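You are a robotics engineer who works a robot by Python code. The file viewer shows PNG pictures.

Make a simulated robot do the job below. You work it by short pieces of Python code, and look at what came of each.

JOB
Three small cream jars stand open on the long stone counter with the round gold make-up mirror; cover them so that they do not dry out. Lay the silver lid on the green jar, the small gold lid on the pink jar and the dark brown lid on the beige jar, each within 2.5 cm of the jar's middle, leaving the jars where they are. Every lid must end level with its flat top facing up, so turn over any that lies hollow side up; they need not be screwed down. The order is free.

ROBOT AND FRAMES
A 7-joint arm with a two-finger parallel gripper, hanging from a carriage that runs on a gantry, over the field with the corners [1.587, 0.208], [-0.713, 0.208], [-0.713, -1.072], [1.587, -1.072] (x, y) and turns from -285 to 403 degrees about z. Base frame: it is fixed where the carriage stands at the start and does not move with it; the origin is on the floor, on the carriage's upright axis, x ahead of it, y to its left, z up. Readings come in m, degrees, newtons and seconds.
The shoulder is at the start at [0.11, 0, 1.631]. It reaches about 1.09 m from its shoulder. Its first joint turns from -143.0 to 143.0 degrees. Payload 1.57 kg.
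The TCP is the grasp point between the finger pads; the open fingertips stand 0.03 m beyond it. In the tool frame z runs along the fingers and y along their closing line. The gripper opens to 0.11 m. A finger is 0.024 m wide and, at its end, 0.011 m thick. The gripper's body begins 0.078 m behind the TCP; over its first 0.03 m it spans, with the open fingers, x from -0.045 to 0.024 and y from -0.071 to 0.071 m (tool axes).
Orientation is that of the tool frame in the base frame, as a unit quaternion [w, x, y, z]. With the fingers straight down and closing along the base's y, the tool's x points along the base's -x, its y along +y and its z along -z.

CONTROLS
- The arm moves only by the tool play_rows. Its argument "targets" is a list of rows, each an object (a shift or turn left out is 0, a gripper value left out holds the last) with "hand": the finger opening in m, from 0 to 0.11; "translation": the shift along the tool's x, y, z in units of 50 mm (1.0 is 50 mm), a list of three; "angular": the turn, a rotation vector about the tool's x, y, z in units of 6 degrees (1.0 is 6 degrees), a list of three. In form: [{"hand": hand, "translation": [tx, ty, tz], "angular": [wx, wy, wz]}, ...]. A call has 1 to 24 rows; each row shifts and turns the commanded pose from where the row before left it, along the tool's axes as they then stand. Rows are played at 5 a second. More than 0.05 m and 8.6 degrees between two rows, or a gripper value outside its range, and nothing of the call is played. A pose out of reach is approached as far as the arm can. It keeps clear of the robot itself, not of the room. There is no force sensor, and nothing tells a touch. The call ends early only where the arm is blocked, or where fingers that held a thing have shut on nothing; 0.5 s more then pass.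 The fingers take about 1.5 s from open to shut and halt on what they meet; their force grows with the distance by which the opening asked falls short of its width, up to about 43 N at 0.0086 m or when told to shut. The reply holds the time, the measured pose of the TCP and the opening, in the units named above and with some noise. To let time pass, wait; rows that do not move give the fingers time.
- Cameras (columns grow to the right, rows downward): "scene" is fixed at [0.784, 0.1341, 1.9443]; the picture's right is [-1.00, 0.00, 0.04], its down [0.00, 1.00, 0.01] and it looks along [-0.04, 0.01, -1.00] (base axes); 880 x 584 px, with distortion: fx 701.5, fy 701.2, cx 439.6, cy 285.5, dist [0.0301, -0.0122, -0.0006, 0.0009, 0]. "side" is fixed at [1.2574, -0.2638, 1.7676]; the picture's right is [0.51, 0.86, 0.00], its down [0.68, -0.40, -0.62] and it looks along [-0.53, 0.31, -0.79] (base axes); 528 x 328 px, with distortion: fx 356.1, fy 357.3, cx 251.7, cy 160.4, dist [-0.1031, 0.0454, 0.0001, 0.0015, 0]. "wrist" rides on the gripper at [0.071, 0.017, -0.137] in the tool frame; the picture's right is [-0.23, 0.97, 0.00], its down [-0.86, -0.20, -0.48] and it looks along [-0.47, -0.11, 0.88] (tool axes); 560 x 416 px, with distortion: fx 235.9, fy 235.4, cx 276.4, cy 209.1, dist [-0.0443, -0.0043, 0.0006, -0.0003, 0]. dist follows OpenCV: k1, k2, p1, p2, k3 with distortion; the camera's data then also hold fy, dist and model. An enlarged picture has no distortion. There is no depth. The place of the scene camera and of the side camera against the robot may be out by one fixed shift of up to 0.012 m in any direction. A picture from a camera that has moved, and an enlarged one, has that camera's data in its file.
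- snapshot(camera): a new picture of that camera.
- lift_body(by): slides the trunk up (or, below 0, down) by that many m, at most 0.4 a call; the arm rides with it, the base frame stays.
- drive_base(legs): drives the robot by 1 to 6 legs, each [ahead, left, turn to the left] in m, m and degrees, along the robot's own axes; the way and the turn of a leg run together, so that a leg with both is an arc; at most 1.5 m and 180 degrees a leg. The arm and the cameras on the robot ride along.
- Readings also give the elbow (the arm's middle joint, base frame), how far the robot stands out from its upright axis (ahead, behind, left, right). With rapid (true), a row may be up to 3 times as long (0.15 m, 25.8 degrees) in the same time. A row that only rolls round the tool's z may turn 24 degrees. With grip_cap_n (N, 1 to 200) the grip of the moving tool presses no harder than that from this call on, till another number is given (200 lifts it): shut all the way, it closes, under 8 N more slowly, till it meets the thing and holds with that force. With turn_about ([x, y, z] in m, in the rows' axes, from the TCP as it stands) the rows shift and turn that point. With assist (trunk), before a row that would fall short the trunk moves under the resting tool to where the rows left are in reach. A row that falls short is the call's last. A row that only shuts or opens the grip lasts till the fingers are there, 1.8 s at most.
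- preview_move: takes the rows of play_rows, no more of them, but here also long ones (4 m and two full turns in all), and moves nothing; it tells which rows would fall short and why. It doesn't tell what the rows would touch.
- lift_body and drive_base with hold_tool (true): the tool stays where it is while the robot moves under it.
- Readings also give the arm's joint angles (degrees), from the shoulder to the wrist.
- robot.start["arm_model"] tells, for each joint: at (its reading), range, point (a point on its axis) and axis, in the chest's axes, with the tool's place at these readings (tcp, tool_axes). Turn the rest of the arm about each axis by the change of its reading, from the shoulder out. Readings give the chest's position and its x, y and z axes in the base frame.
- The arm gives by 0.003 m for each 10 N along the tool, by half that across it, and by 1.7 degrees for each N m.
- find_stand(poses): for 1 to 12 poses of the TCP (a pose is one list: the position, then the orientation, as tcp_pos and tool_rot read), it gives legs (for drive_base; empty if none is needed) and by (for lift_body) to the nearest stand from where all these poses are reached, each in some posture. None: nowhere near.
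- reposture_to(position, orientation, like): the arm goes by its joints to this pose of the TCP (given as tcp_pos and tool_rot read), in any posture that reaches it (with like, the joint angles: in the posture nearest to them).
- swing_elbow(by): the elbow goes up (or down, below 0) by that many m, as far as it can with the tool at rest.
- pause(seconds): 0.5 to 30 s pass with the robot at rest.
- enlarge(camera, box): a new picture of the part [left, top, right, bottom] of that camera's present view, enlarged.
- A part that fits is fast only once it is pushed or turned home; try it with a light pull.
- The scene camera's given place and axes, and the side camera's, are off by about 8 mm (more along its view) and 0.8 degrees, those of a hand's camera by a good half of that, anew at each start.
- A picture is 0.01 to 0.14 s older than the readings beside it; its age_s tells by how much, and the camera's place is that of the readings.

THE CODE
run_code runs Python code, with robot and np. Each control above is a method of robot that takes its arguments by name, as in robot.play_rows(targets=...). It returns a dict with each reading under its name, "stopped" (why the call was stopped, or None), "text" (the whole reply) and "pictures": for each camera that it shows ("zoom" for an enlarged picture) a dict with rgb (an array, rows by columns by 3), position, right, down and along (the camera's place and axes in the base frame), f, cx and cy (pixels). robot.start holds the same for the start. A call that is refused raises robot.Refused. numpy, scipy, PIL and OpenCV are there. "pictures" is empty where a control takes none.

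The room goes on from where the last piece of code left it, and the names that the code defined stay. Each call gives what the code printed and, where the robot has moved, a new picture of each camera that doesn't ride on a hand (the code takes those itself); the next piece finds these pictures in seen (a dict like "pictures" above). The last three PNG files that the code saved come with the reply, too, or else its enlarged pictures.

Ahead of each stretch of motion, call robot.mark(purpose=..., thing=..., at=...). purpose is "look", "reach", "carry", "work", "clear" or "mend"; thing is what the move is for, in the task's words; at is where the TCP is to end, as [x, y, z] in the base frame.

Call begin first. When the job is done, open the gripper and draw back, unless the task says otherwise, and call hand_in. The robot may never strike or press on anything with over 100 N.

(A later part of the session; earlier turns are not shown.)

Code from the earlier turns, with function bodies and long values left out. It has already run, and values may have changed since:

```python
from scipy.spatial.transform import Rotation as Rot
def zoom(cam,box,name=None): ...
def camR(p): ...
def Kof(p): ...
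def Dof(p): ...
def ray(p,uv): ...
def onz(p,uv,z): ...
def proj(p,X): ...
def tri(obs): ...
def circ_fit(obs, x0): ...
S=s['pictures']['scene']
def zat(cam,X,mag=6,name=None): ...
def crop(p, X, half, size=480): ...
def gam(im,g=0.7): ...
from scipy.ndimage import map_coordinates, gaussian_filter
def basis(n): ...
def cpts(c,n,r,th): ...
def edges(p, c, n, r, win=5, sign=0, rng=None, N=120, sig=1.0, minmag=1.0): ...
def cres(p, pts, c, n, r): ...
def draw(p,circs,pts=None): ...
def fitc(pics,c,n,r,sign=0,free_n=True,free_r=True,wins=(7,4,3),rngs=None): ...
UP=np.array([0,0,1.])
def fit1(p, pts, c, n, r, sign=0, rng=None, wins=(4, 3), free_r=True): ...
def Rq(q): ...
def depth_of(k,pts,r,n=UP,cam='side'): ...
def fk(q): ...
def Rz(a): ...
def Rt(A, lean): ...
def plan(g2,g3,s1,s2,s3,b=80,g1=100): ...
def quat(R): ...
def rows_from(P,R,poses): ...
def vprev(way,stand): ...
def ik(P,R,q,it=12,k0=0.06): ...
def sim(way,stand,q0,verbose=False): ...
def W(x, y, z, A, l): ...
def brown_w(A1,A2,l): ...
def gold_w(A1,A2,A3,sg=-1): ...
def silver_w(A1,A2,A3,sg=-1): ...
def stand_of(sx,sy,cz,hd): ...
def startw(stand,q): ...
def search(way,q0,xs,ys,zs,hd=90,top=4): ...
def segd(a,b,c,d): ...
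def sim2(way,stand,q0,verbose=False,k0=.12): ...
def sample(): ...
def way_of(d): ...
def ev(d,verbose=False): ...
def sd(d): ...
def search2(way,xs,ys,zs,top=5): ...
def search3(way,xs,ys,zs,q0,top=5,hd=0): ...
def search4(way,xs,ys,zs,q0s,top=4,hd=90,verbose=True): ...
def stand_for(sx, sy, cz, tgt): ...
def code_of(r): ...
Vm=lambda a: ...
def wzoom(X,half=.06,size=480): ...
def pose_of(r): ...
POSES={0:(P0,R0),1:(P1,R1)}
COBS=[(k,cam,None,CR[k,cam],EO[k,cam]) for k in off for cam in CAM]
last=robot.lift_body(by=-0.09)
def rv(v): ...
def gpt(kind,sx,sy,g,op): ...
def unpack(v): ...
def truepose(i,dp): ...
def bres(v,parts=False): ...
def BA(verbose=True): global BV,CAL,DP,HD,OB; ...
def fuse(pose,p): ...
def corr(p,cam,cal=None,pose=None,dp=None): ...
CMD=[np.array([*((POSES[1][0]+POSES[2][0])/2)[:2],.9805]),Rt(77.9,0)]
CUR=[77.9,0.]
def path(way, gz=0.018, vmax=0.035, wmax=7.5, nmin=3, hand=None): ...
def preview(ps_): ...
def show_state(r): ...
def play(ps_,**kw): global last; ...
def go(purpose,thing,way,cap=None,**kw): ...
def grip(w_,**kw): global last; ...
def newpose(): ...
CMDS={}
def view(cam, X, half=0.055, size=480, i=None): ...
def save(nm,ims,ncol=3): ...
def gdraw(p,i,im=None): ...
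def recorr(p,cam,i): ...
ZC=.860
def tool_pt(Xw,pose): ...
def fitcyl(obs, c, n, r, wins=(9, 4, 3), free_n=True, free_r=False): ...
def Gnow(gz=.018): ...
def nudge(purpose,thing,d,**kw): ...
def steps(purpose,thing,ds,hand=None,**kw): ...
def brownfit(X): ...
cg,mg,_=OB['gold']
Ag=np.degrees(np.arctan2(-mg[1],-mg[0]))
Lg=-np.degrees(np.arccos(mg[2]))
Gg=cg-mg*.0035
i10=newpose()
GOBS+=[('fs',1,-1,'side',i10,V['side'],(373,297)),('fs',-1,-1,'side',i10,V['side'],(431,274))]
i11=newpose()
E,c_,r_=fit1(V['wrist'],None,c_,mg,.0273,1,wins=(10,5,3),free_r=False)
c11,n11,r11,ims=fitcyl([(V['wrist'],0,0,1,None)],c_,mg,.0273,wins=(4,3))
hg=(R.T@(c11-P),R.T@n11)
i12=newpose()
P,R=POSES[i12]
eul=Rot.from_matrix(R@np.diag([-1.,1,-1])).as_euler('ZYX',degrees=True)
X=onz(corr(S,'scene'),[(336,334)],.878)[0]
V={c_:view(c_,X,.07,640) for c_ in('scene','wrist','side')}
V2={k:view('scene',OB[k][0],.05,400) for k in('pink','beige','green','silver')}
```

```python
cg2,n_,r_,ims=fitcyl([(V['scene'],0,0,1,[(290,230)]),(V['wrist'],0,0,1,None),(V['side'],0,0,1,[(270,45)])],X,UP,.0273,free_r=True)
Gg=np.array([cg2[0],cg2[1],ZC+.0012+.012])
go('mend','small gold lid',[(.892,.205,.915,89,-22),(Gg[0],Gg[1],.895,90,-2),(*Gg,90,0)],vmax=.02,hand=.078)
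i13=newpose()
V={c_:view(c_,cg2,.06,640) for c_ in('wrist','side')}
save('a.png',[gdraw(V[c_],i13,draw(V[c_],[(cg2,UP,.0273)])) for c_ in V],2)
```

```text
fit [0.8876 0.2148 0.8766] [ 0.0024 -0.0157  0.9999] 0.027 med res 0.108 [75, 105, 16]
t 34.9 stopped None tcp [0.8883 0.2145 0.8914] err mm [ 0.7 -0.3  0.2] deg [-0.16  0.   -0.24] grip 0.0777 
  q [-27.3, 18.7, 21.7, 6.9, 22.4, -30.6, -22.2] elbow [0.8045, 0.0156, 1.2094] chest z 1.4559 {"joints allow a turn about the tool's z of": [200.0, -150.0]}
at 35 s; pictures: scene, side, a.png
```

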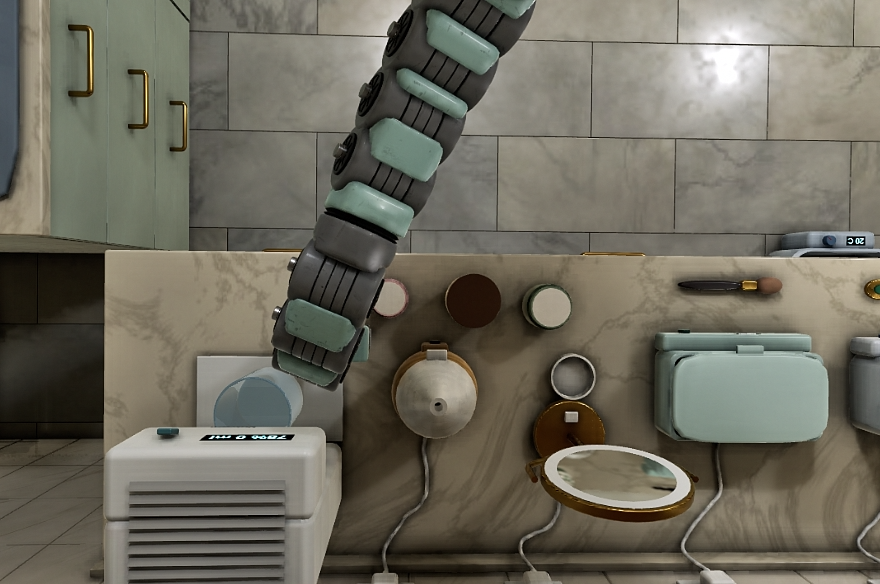

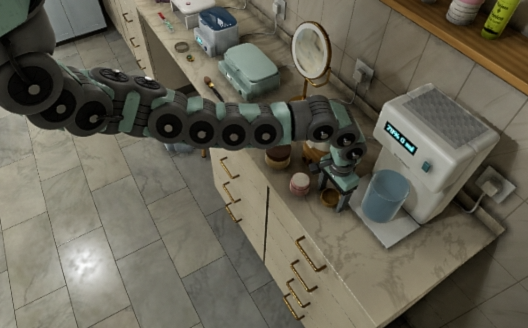

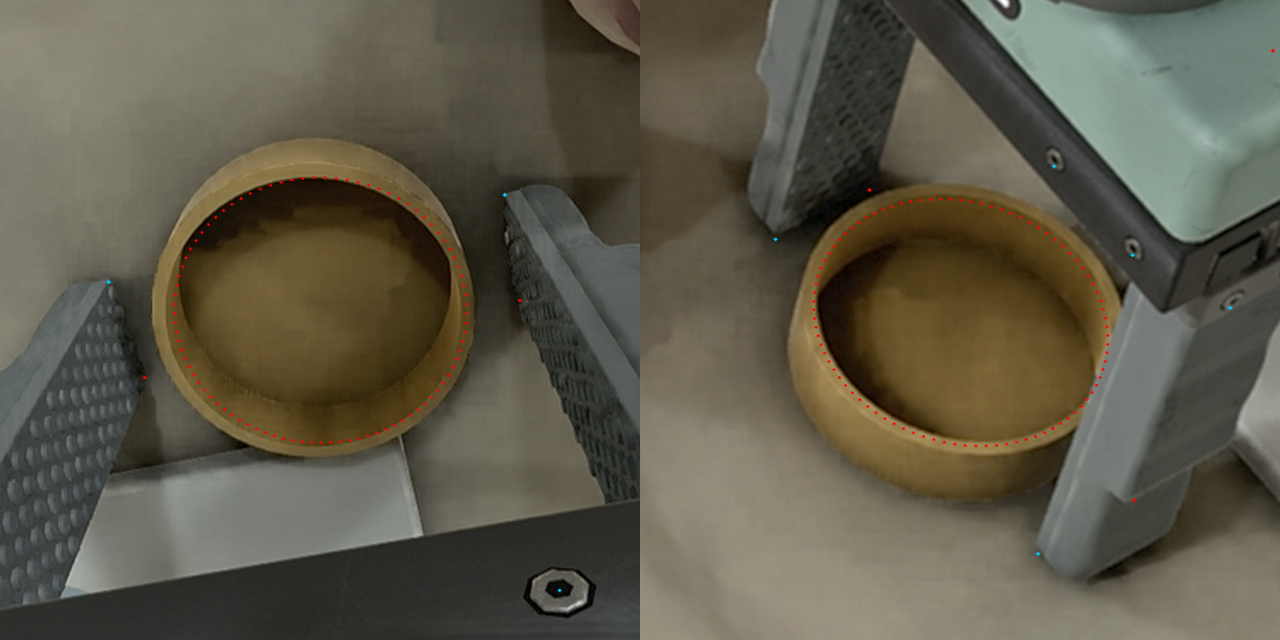

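```python
GOBS+=[('si',1,-1,'side',i13,V['side'],(414,158)),('so',1,-1,'side',i13,V['side'],(493,247)),('fs',1,-1,'side',i13,V['side'],(594,301))]
grip(0,grip_cap_n=22)
def inhand(h,r,wins=(10,5,3)):
    i=newpose();P,R=POSES[i];X=P+R@h[0];m=R@h[1];p=view('wrist',X,.055,560)
    E,c_,_=fit1(p,None,X,m,r,1,wins=wins,free_r=False)
    c,n,_,ims=fitcyl([(p,0,0,1,None)],c_,m,r,wins=(4,3));h=(R.T@(c-P),R.T@n);print('in hand',h);return h,ims[0]
h1,im1=inhand((CMD[1].T@(cg2-CMD[0]),np.array([0,0,-1.])),.0272)
go('carry','small gold lid',[(Gg[0]+.001,Gg[1]-.003,.882,90,-3),(.897,.198,.895,90,-25)],vmax=.02,wmax=7)
h2,im2=inhand(h1,.0272);save('a.png',[im1,im2],2)
```

```text
t 36.3 stopped None tcp [0.8881 0.2146 0.8914] err mm [ 0.5 -0.2  0.2] deg [-0.16  0.   -0.16] grip 0.0595 
  q [-27.3, 18.7, 21.7, 6.9, 22.4, -30.6, -22.2] elbow [0.8045, 0.0156, 1.2094] chest z 1.4559 {"joints allow a turn about the tool's z of": [200.0, -150.0]}
fit [0.8889 0.214  0.877 ] [-0.0114  0.0273  0.9996] 0.0272 med res 0.042 [69]
in hand (array([ 0.0009, -0.0001,  0.0146]), array([-0.0252,  0.0113, -0.9996]))
t 37.9 stopped None tcp [0.8966 0.1917 0.9103] err mm [-0.4  1.3 -1. ] deg [ 0.07  0.1  -0.06] grip 0.0595 
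  q [-16.1, 6.0, 28.7, 21.0, 56.4, -26.5, -1.1] elbow [0.8927, -0.1417, 1.1429] chest z 1.4561 {"joints allow a turn about the tool's z of": [210.0, -170.0]}
fit [0.8972 0.1975 0.8984] [ 0.0152 -0.4562  0.8898] 0.0272 med res 0.089 [93]
in hand (array([ 0.0007, -0.    ,  0.0142]), array([ 0.0361, -0.0146, -0.9992]))
at 38 s; pictures: scene, side, a.png
```

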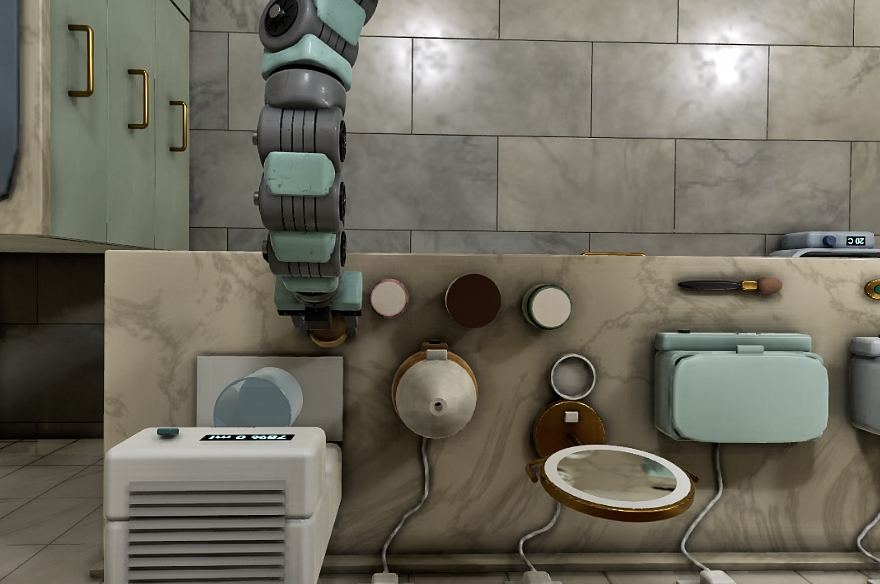

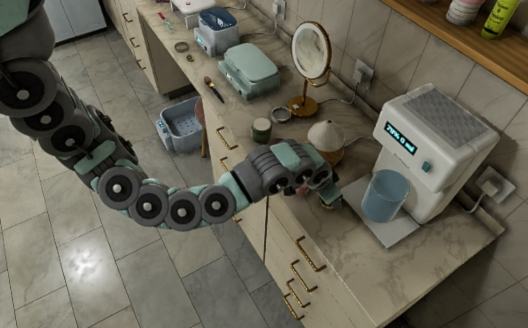

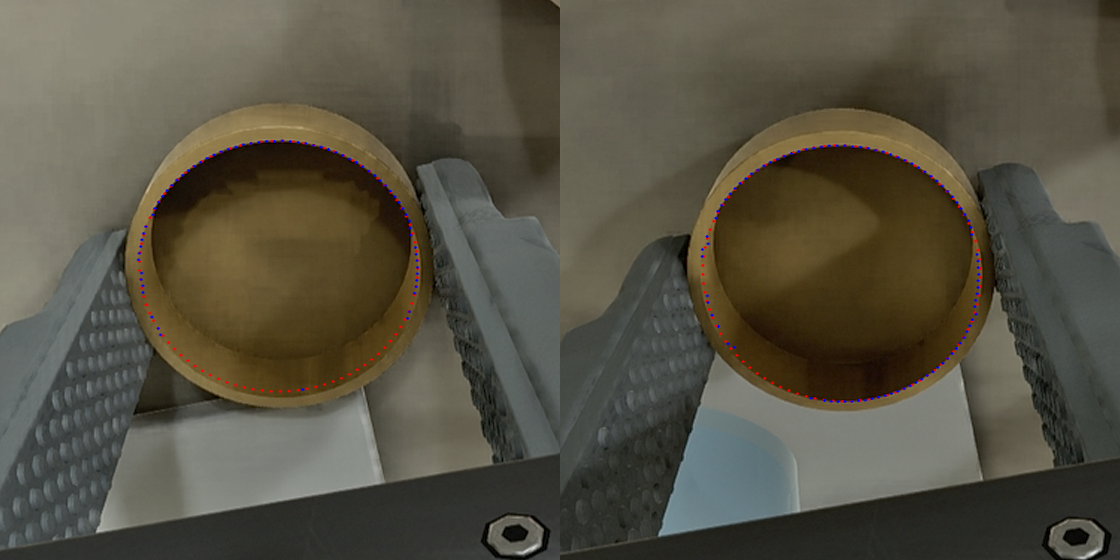

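```python
hg=(np.array([.0006,0,.0144]),np.array([0,0,-1.]))
go('carry','small gold lid',[(.912,.175,.901,90,-58),(.92,.158,.894,90,-90)],vmax=.03,wmax=7.5)
i14=newpose();P,R=POSES[i14];X=P+R@hg[0];m_=R@hg[1]
V={c_:view(c_,X,.055,640) for c_ in('scene','wrist','side')}
print(X,m_)
save('a.png',[gdraw(V[c_],i14,draw(V[c_],[(X,m_,.03),(X-m_*.017,m_,.03)])) for c_ in V])
```

```text
t 40.6 stopped None tcp [0.92   0.1414 0.8932] err mm [-0.   1.4 -0.8] deg [-0.    0.11 -0.11] grip 0.0595 
  q [-49.9, -8.0, 23.6, 12.4, 65.9, 15.2, 5.0] elbow [0.906, -0.2998, 1.0323] chest z 1.4553 {"joints allow a turn about the tool's z of": [180.0, -210.0]}
[0.9198 0.1556 0.8944] [-0.0022 -1.     -0.0012]
at 41 s; pictures: scene, side, a.png
```

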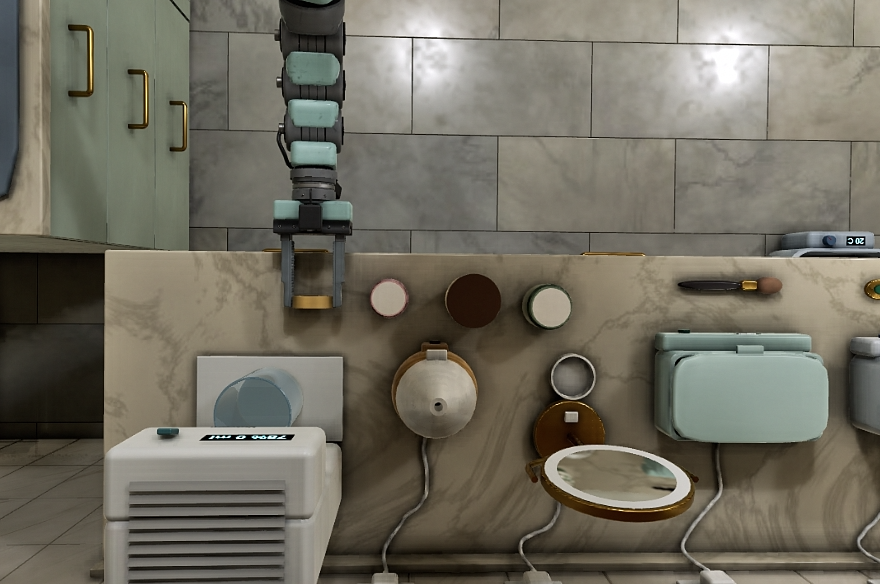

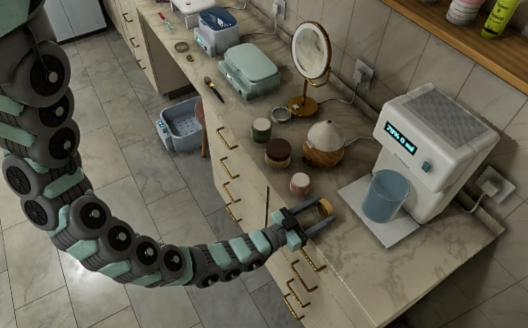

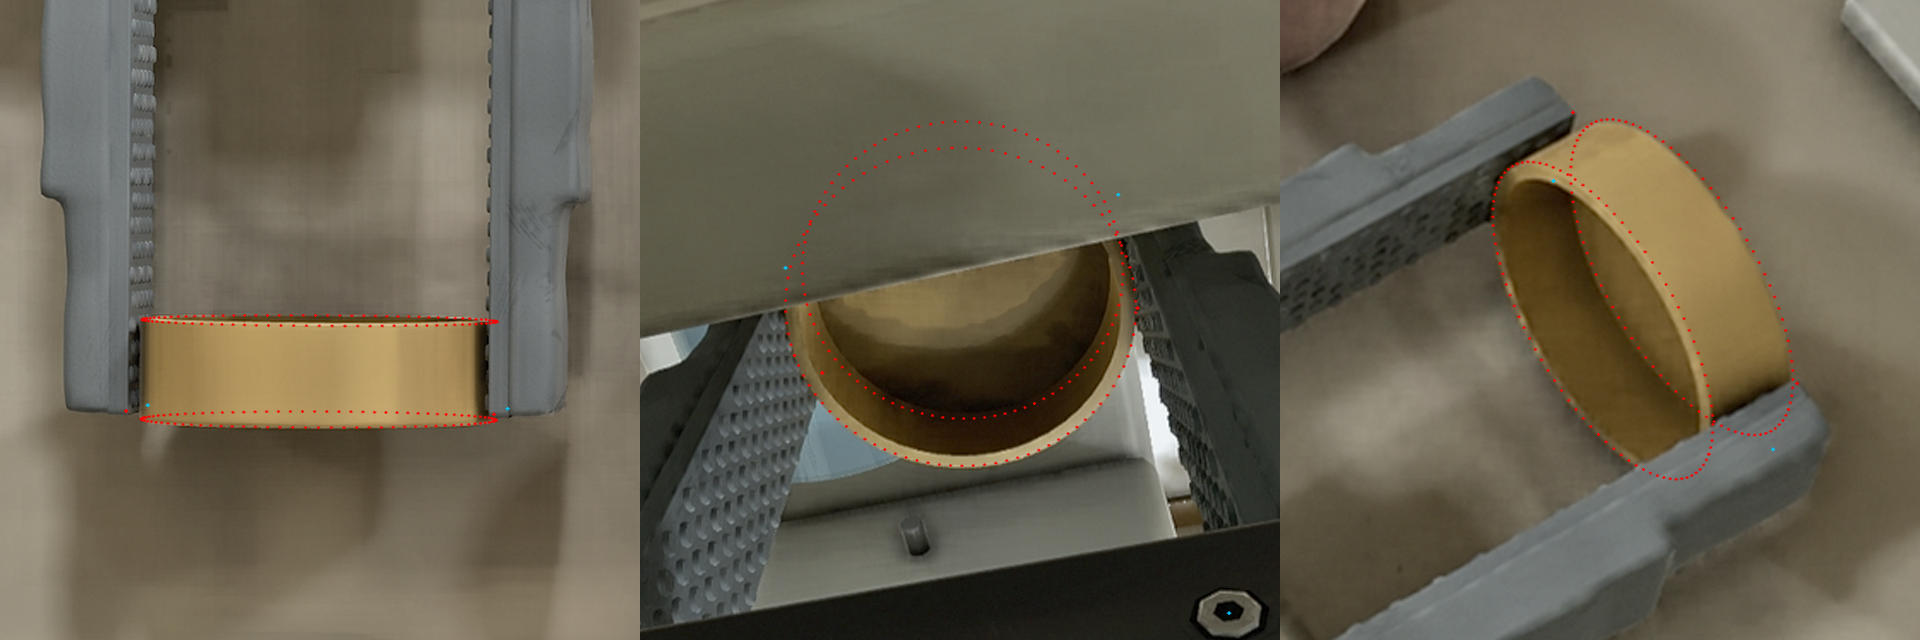

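```python
steps('carry','small gold lid',[(0,0,-2),(0,0,-3.6),(0,0,-4.4)])
robot.mark(purpose='clear',thing='small gold lid',at=CMD[0].round(4).tolist())
grip(.070)
i15=newpose();X=np.array([.92,.1556,.8895]);m_=np.array([0,-1.,0])
V={c_:view(c_,X,.055,640) for c_ in('scene','side')}
c15,m15,_,ims=fitcyl([(V['scene'],-.0173,0,-1,[(3,177)]),(V['side'],0,-.0028,1,[(170,30)]),(V['side'],-.0173,0,-1,[(260,30)])],X,m_,.03,wins=(8,4))
save('a.png',ims,2)
```

```text
t 41.5 stopped None tcp [0.9206 0.1404 0.891 ] err mm [0.6 0.4 1.4] deg [-0.  0.  0.] grip 0.0595 
  q [-50.9, -7.9, 23.2, 12.0, 65.3, 15.5, 5.6] elbow [0.9057, -0.2959, 1.0292] chest z 1.4554 {"joints allow a turn about the tool's z of": [180.0, -200.0]}
t 42.2 stopped None tcp [0.9206 0.1415 0.8895] err mm [ 0.6  1.5 -0.1] deg [0.11 0.11 0.  ] grip 0.0705 
  q [-51.2, -7.8, 23.2, 11.8, 65.2, 15.5, 5.8] elbow [0.9037, -0.2967, 1.0294] chest z 1.4553 {"joints allow a turn about the tool's z of": [180.0, -200.0]}
fit [0.9214 0.1563 0.8898] [ 0.0249 -0.9995 -0.0194] 0.03 med res 0.179 [18, 42, 28]
at 42 s; pictures: scene, side, a.png
```

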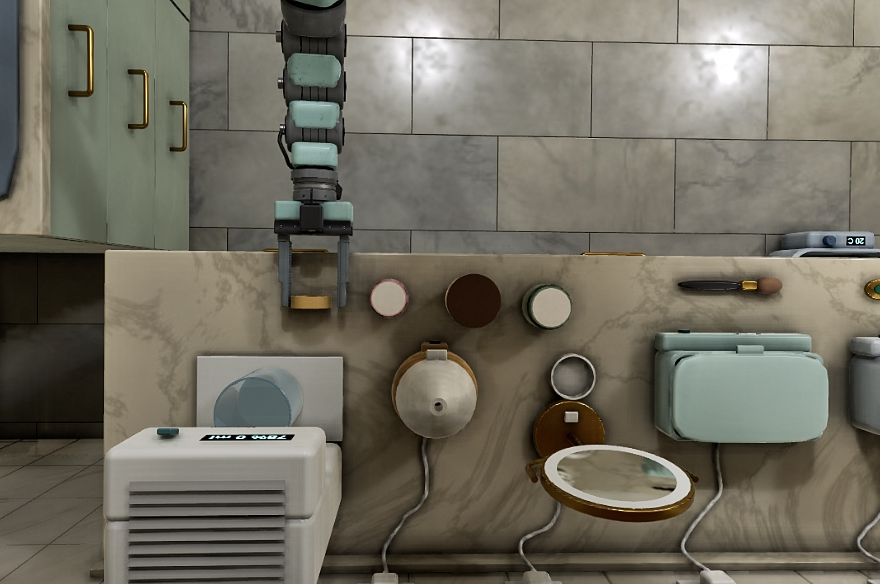

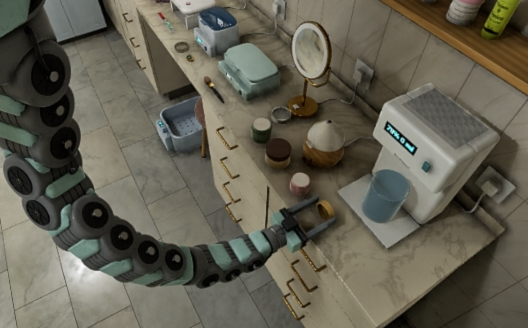

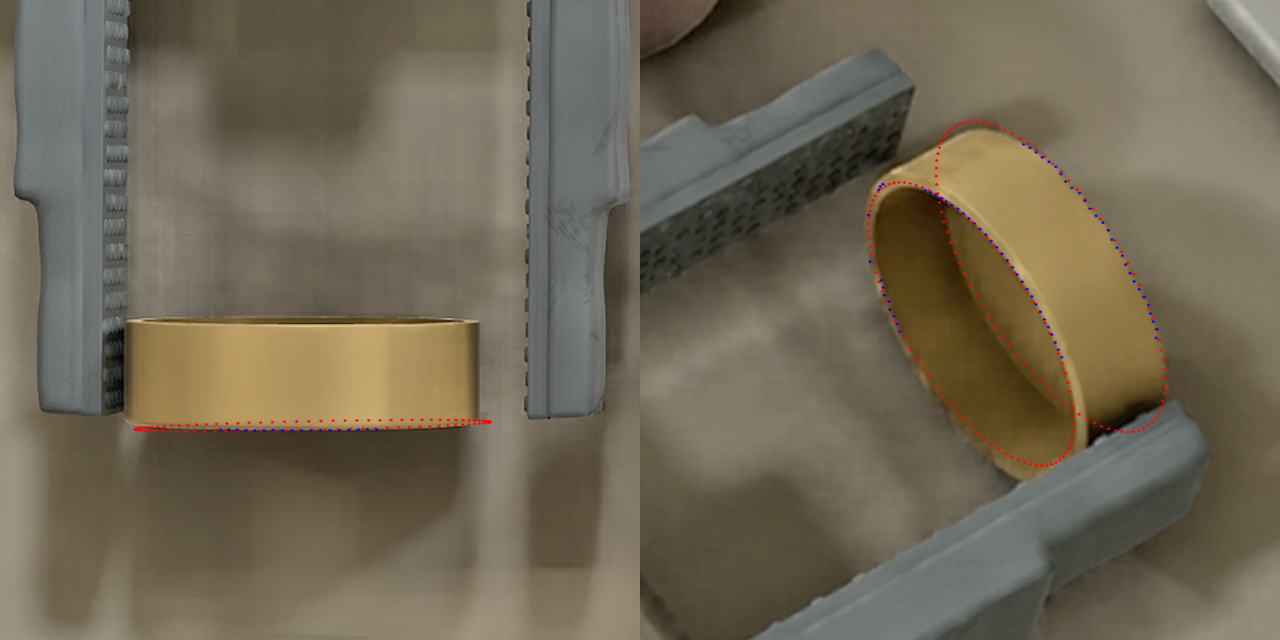

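```python
def standx(p,X):
    # the two ends of a standing lid in the view from above
    u,v=proj(p,X+[0,.006,0])[0];im=p['rgb'].astype(float);row=im[int(v)-6:int(v)+6].mean(0);return row
p2=view('scene',X,.055,640)
for p in(V['scene'],p2):
    row=standx(p,X);g_=np.abs(np.gradient(gaussian_filter(row,(1,0)),axis=0)).sum(1);print(460+g_[460:510].argmax())
print(np.abs(gaussian_filter(p2['rgb'].astype(float)-V['scene']['rgb'],(2,2,0))).max())
go('reach','small gold lid',[(.9225,.161,.8895,90,-72),(.923,.1698,.8835,90,0)],wmax=7.5,hand=.074)
i16=newpose();X=np.array([.9231,.1561,.8895])
V={c_:view(c_,X,.055,640) for c_ in('wrist','side')}
save('a.png',[gdraw(V[c_],i16,draw(V[c_],[(X,m_,.03),(X-m_*.0173,m_,.03)])) for c_ in V],2)
```

```text
478
506
87.9943589528965
t 46.8 stopped None tcp [0.9211 0.1707 0.9014] err mm [-1.9  0.9 -0.1] deg [0.24 0.08 0.16] grip 0.0741 
  q [-29.1, 14.2, 28.0, 11.0, 38.4, -33.3, -20.4] elbow [0.8473, -0.0331, 1.1926] chest z 1.4557 {"joints allow a turn about the tool's z of": [210.0, -150.0]}
at 47 s; pictures: scene, side, a.png
```

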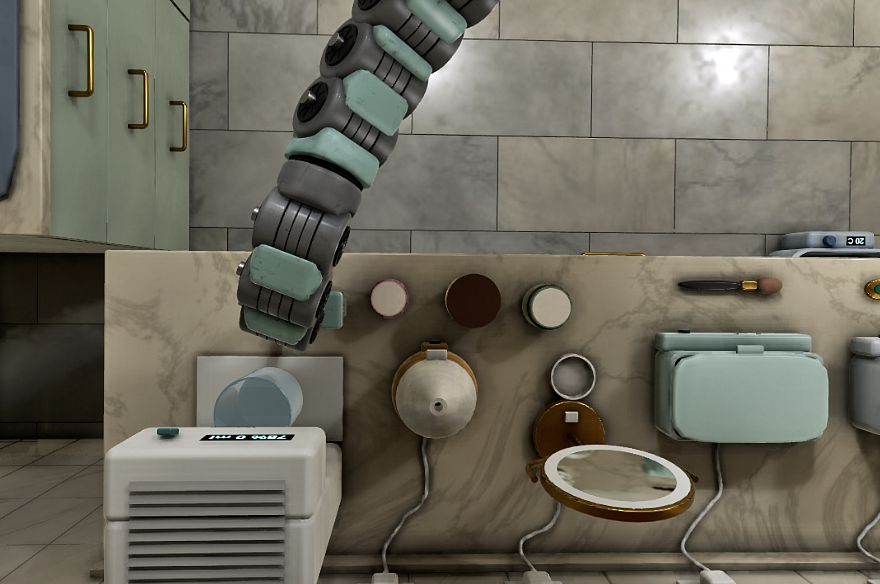

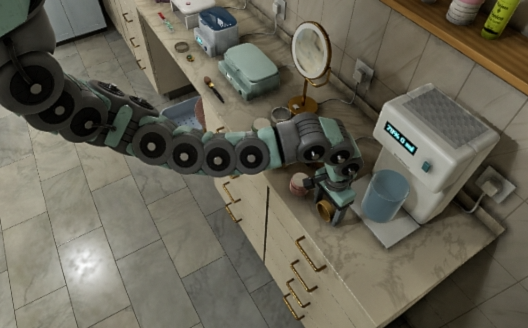

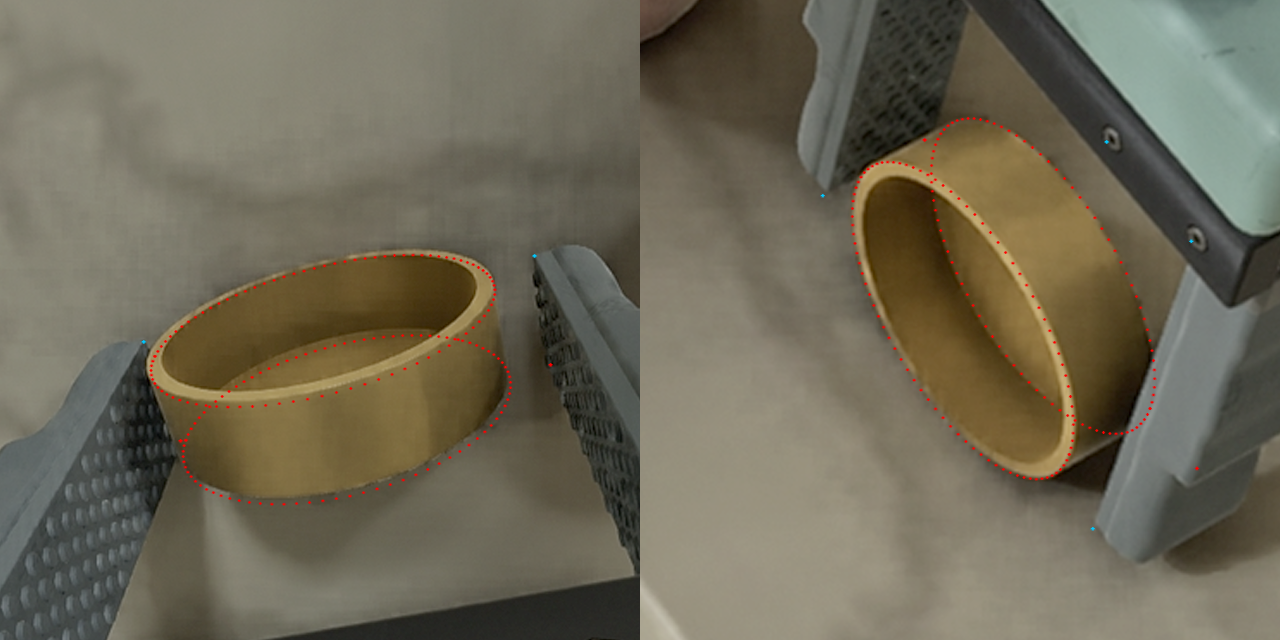

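```python
GOBS+=[('si',1,-1,'side',i16,V['side'],(472,137)),('so',1,-1,'side',i16,V['side'],(557,237))]
grip(0,grip_cap_n=22)
h3,im3=inhand((np.array([.0145,0,.012]),np.array([1.,0,0])),.0272)
save('b.png',[im3],1)
assert .057<last['grip_width']<.062 and h3[1][0]>.99
pj=OB['pink'][0];Rp=Rt(90,-90);Gp=pj+[0,0,.006]-Rp@h3[0]+Rp[:,2]*.018;print(Gp)
go('carry','small gold lid',[(.921,.169,.905,90,-8),(.885,.166,.94,90,-45),(.825,Gp[1],.94,90,-83),(*Gp,90,-90)],vmax=.025,wmax=7.5)
i17=newpose();P,R=POSES[i17];X=P+R@h3[0];m_=R@h3[1]
V={c_:view(c_,X,.055,640) for c_ in('scene','wrist','side')}
print(X,m_)
save('a.png',[gdraw(V[c_],i17,draw(V[c_],[(X,m_,.03),(X-m_*.0173,m_,.03),OB['pink']])) for c_ in V])
```

```text
t 48.2 stopped None tcp [0.9214 0.1708 0.9014] err mm [-1.6  1.  -0.1] deg [ 0.16 -0.    0.16] grip 0.059 
  q [-29.1, 14.2, 28.0, 10.9, 38.3, -33.2, -20.4] elbow [0.8481, -0.0372, 1.1928] chest z 1.4557 {"joints allow a turn about the tool's z of": [210.0, -150.0]}
fit [0.9222 0.1545 0.8908] [-0.0045 -1.     -0.0001] 0.0272 med res 0.007 [120]
in hand (array([0.016 , 0.0002, 0.0109]), array([ 1.    ,  0.007 , -0.0034]))
[0.8075 0.1647 0.9292]
t 51.6 stopped None tcp [0.8078 0.1453 0.9311] err mm [ 0.3 -1.4  1.9] deg [ 0.23 -0.11  0.11] grip 0.0589 
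  q [-14.2, -4.6, 12.6, 20.9, 23.8, 6.5, 1.9] elbow [0.8028, -0.3305, 0.9927] chest z 1.4562 {"joints allow a turn about the tool's z of": [200.0, -230.0]}
[0.8071 0.1563 0.9158] [-0.0047  0.0005 -1.    ]
at 52 s; pictures: scene, side, b.png, a.png
```

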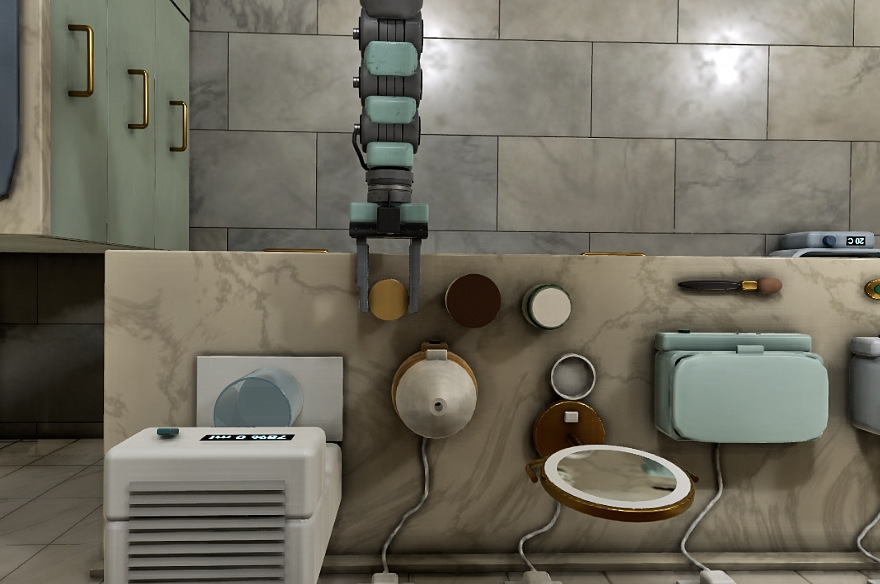

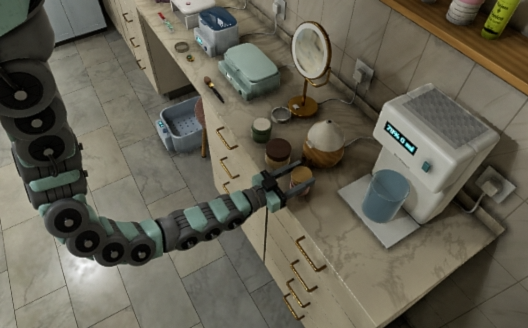

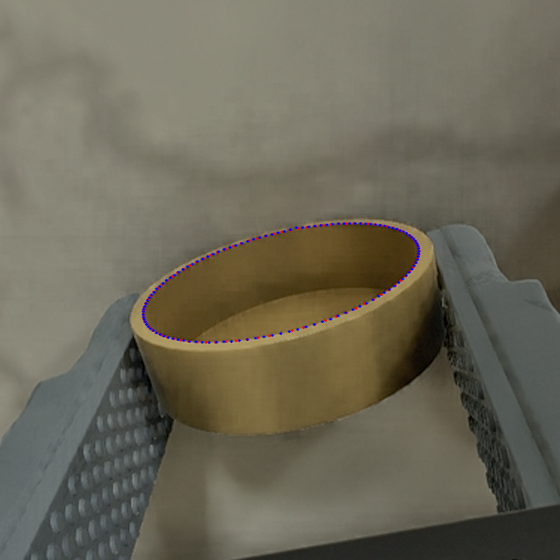

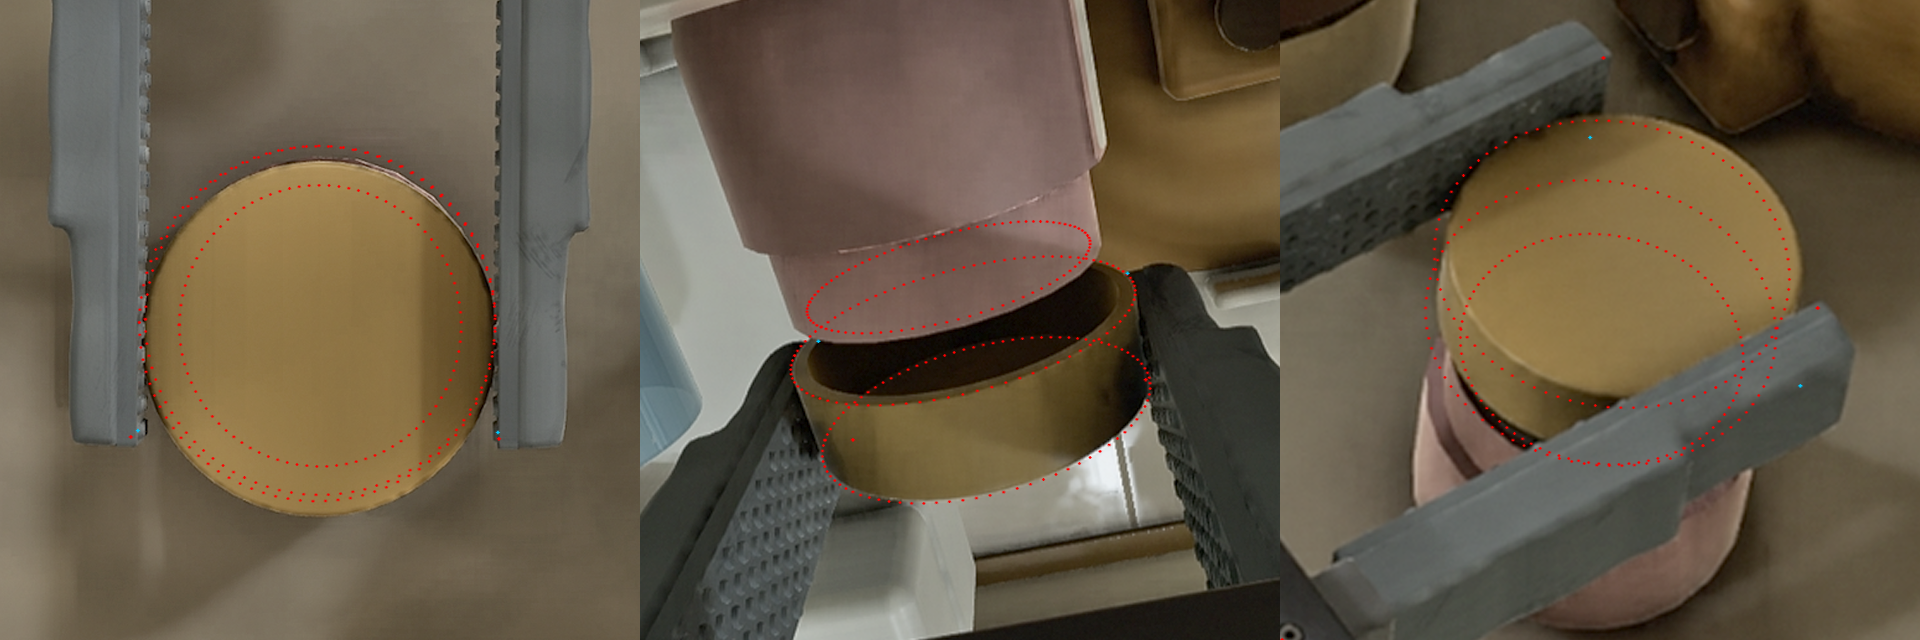

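```python
def topfit(X,r,jar,rs,rd,sg=(-1,-1),wins=(14,6,3),free_r=False):
    V={c_:view(c_,X-[0,0,.008],.055,560) for c_ in('scene','side','wrist')}
    c,n,r,ims=fitcyl([(V['scene'],-.0005,0,sg[0],rs),(V['side'],-.0005,0,sg[1],rd)],X,UP,r,free_n=False,wins=wins,free_r=free_r)
    print('lid top - jar',(c-OB[jar][0])*1e3);return c,r,ims+[gam(V['wrist']['rgb'])]
RS=[(15,165),(195,345)];RD=[(250,15)]
c17,rg,ims=topfit(X+[0,.0025,.0165],.03,'pink',RS,RD,free_r=True,wins=(8,4,3));save('a.png',ims)
c17,rg,ims=topfit(c17,rg,'pink',RS,RD,free_r=True,wins=(8,4,3))
```

```text
fit [0.8066 0.1589 0.9333] [0. 0. 1.] 0.0301 med res 0.081 [70, 40]
lid top - jar [-0.7064  1.3877 26.1113]
fit [0.8066 0.159  0.9333] [0. 0. 1.] 0.0301 med res 0.085 [71, 40]
lid top - jar [-0.723   1.3911 26.1564]
at 52 s; pictures: a.png
```

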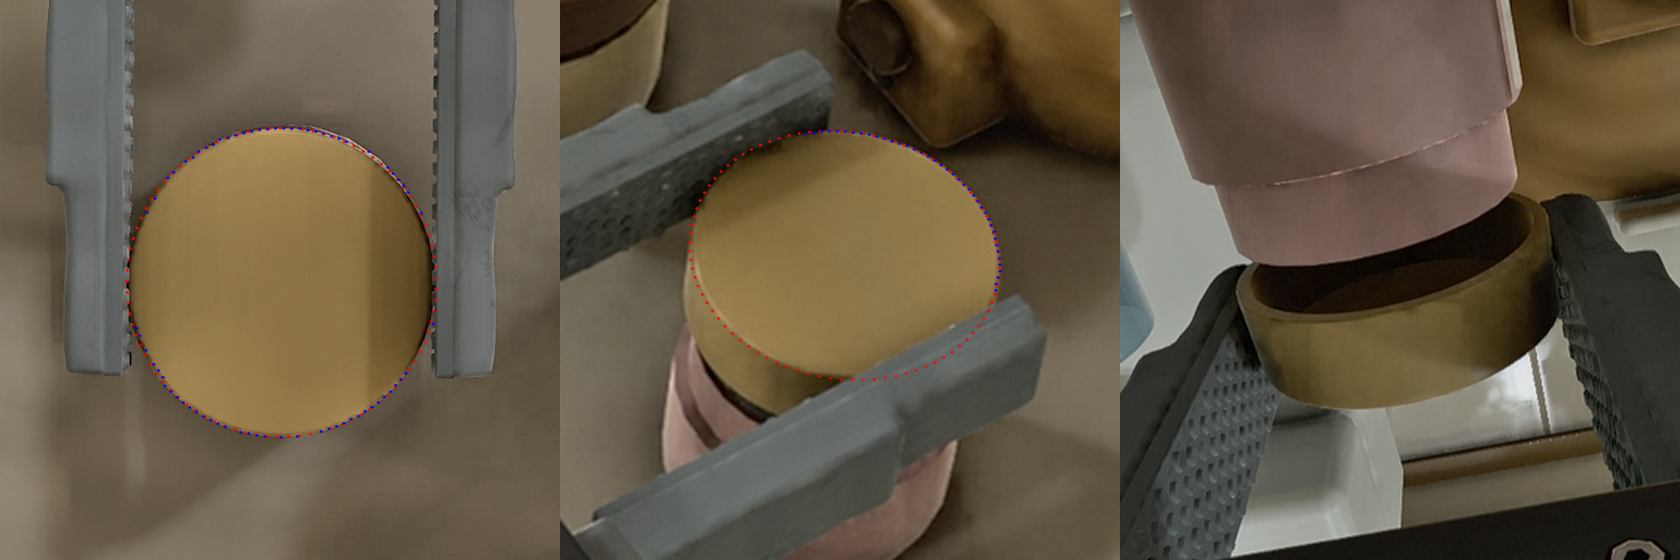

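```python
steps('carry','small gold lid',[(.4,-.8,-2.5),(.7,-1.4,-5.3),(.7,-1.4,-6.7)])
i18=newpose();c18,_,ims=topfit(c17+np.array([.7,-1.4,-6.7])*1e-3,rg,'pink',RS,RD,wins=(8,4,3));save('a.png',ims)
```

```text
t 52.5 stopped None tcp [0.8083 0.1459 0.9237] err mm [0.1 0.6 1.2] deg [ 0.11 -0.23 -0.11] grip 0.0589 
  q [-15.1, -4.4, 12.6, 20.3, 23.7, 7.1, 2.3] elbow [0.8059, -0.3291, 0.9913] chest z 1.4562 {"joints allow a turn about the tool's z of": [200.0, -230.0]}
fit [0.808  0.1588 0.9258] [0. 0. 1.] 0.0301 med res 0.063 [68, 40]
lid top - jar [ 0.6428  1.2563 18.6142]
at 53 s; pictures: scene, side, a.png
```

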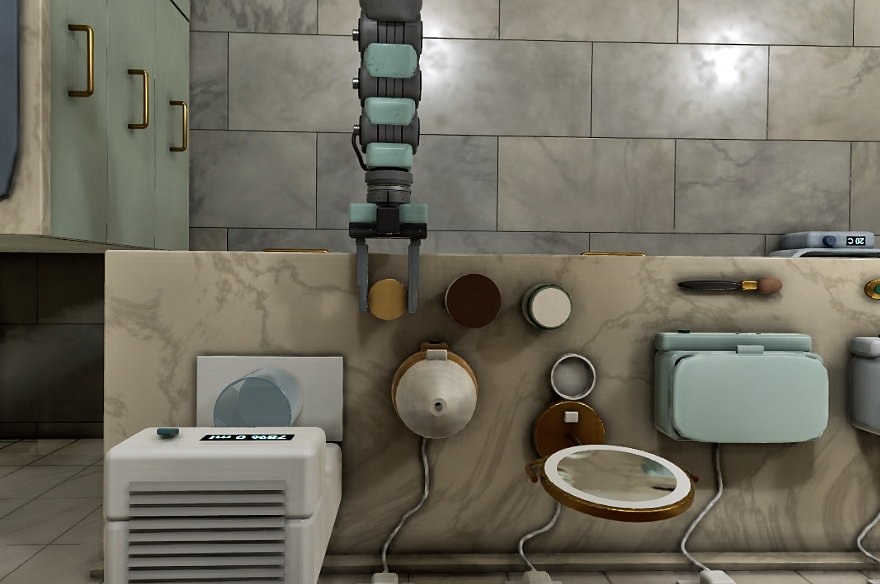

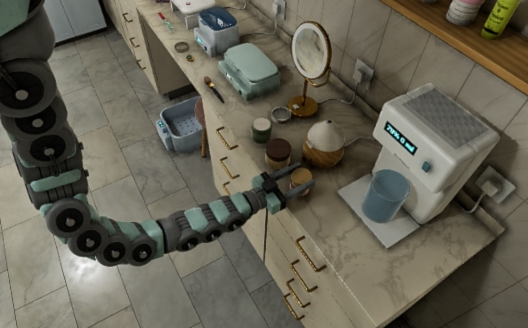

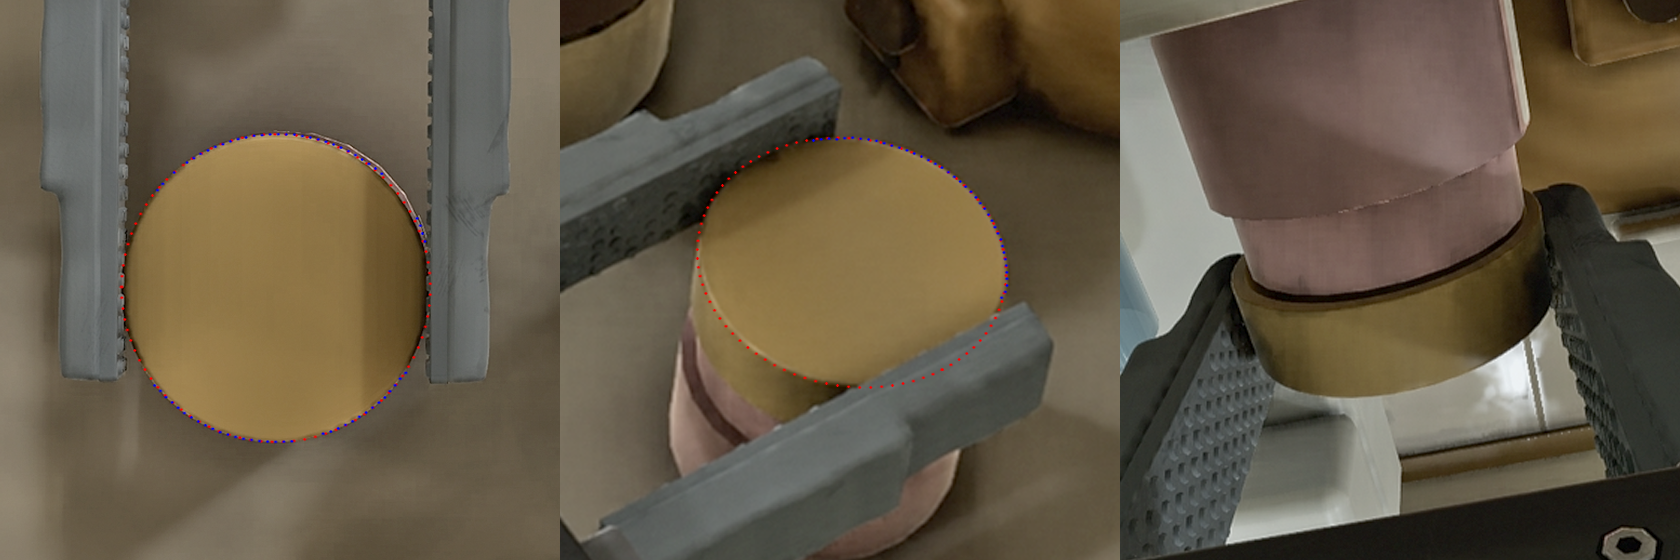

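```python
steps('carry','small gold lid',[(-.6,-1.35,-.2)])
i19=newpose();c19,_,ims=topfit(c18+np.array([-.6,-1.3,-.2])*1e-3,rg,'pink',RS,RD,wins=(8,4,3));save('a.png',ims)
d=(c19-OB['pink'][0])*1e3
if np.hypot(*d[:2])<.6:
    steps('carry','small gold lid',[(-d[0]*.7,-d[1]*.7,-1),(-d[0]*.7,-d[1]*.7,-3),(-d[0]*.7,-d[1]*.7,-5.5)])
    i20=newpose();c20,_,ims=topfit(c19+np.array([0,0,-5.5])*1e-3,rg,'pink',RS,RD,wins=(10,4,3));save('b.png',ims)
```

```text
t 53.0 stopped None tcp [0.8077 0.1439 0.9209] err mm [ 0.1 -0.1 -1.4] deg [ 0.06 -0.17  0.06] grip 0.0589 
  q [-15.0, -4.5, 12.5, 20.3, 23.7, 7.1, 2.2] elbow [0.8058, -0.3335, 0.9912] chest z 1.4562 {"joints allow a turn about the tool's z of": [200.0, -230.0]}
fit [0.8077 0.1569 0.9241] [0. 0. 1.] 0.0301 med res 0.074 [89, 39]
lid top - jar [ 0.3336 -0.7042 16.9217]
at 53 s; pictures: scene, side, a.png
```

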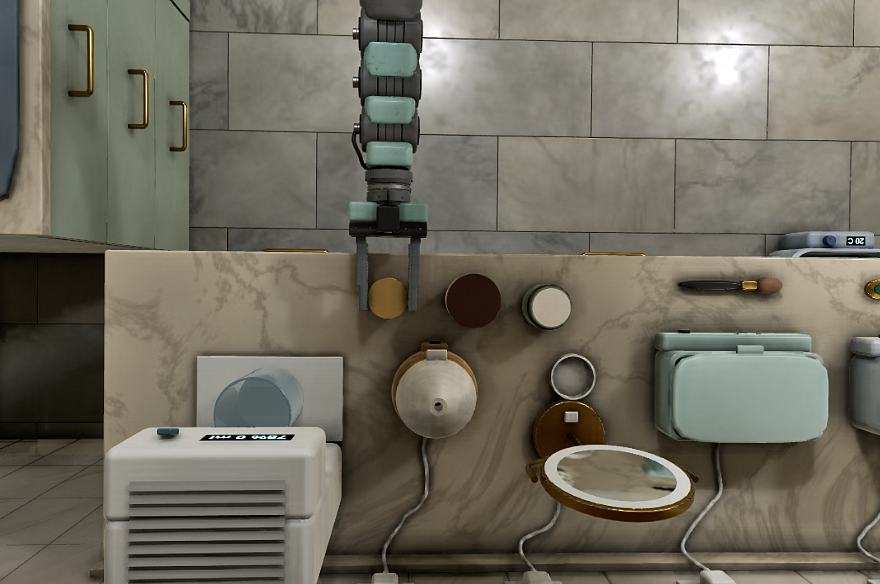

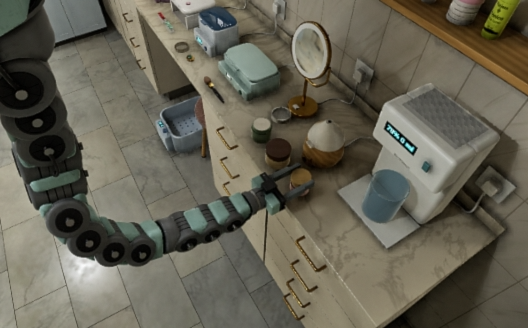

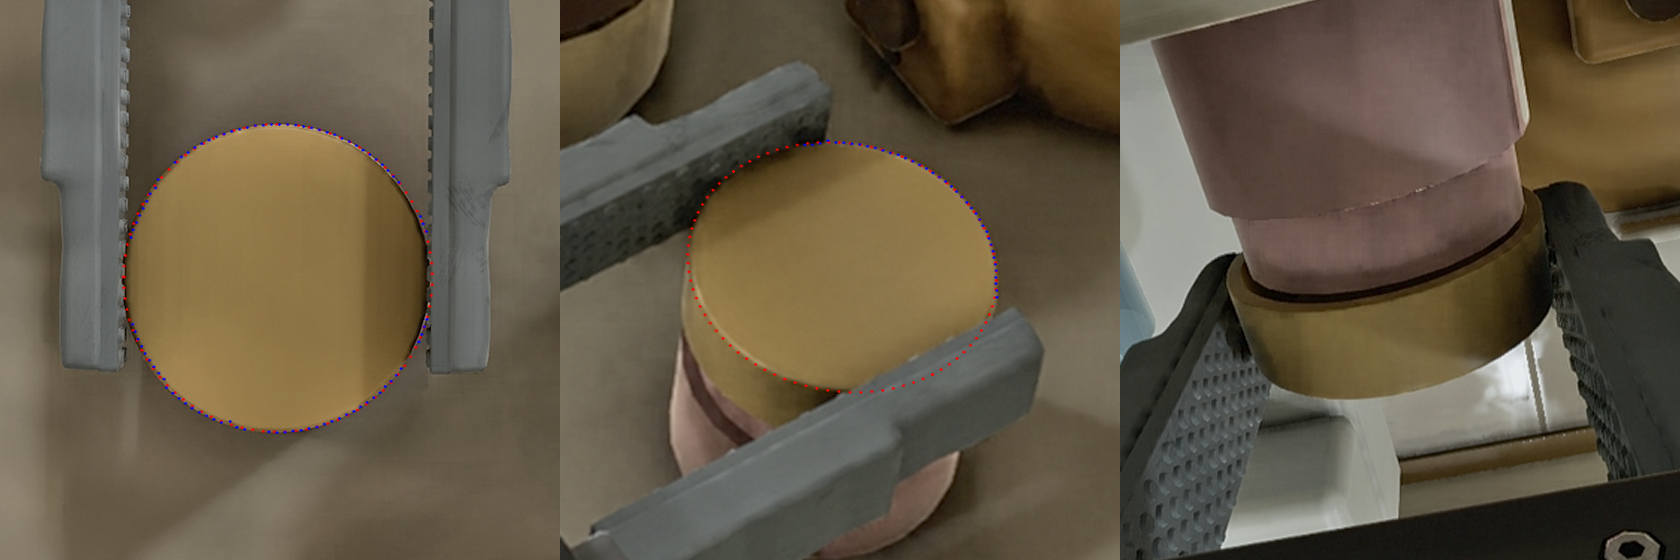

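```python
steps('carry','small gold lid',[(-.45,.35,-.2),(-.45,.35,-1.5),(-.45,.35,-4)])
i20=newpose();c20,_,ims=topfit(c19+np.array([-.4,.5,-4])*1e-3,rg,'pink',RS,RD,wins=(12,5,3));save('a.png',ims)
```

```text
t 54.0 stopped None tcp [0.8081 0.1456 0.9176] err mm [ 0.9  1.3 -0.7] deg [ 0.11 -0.11  0.  ] grip 0.0589 
  q [-15.6, -4.4, 12.4, 20.0, 23.5, 7.5, 2.3] elbow [0.8039, -0.3306, 0.9897] chest z 1.4562 {"joints allow a turn about the tool's z of": [200.0, -230.0]}
fit [0.8071 0.1578 0.9209] [0. 0. 1.] 0.0301 med res 0.056 [72, 40]
lid top - jar [-0.2626  0.2721 13.7333]
at 54 s; pictures: scene, side, a.png
```

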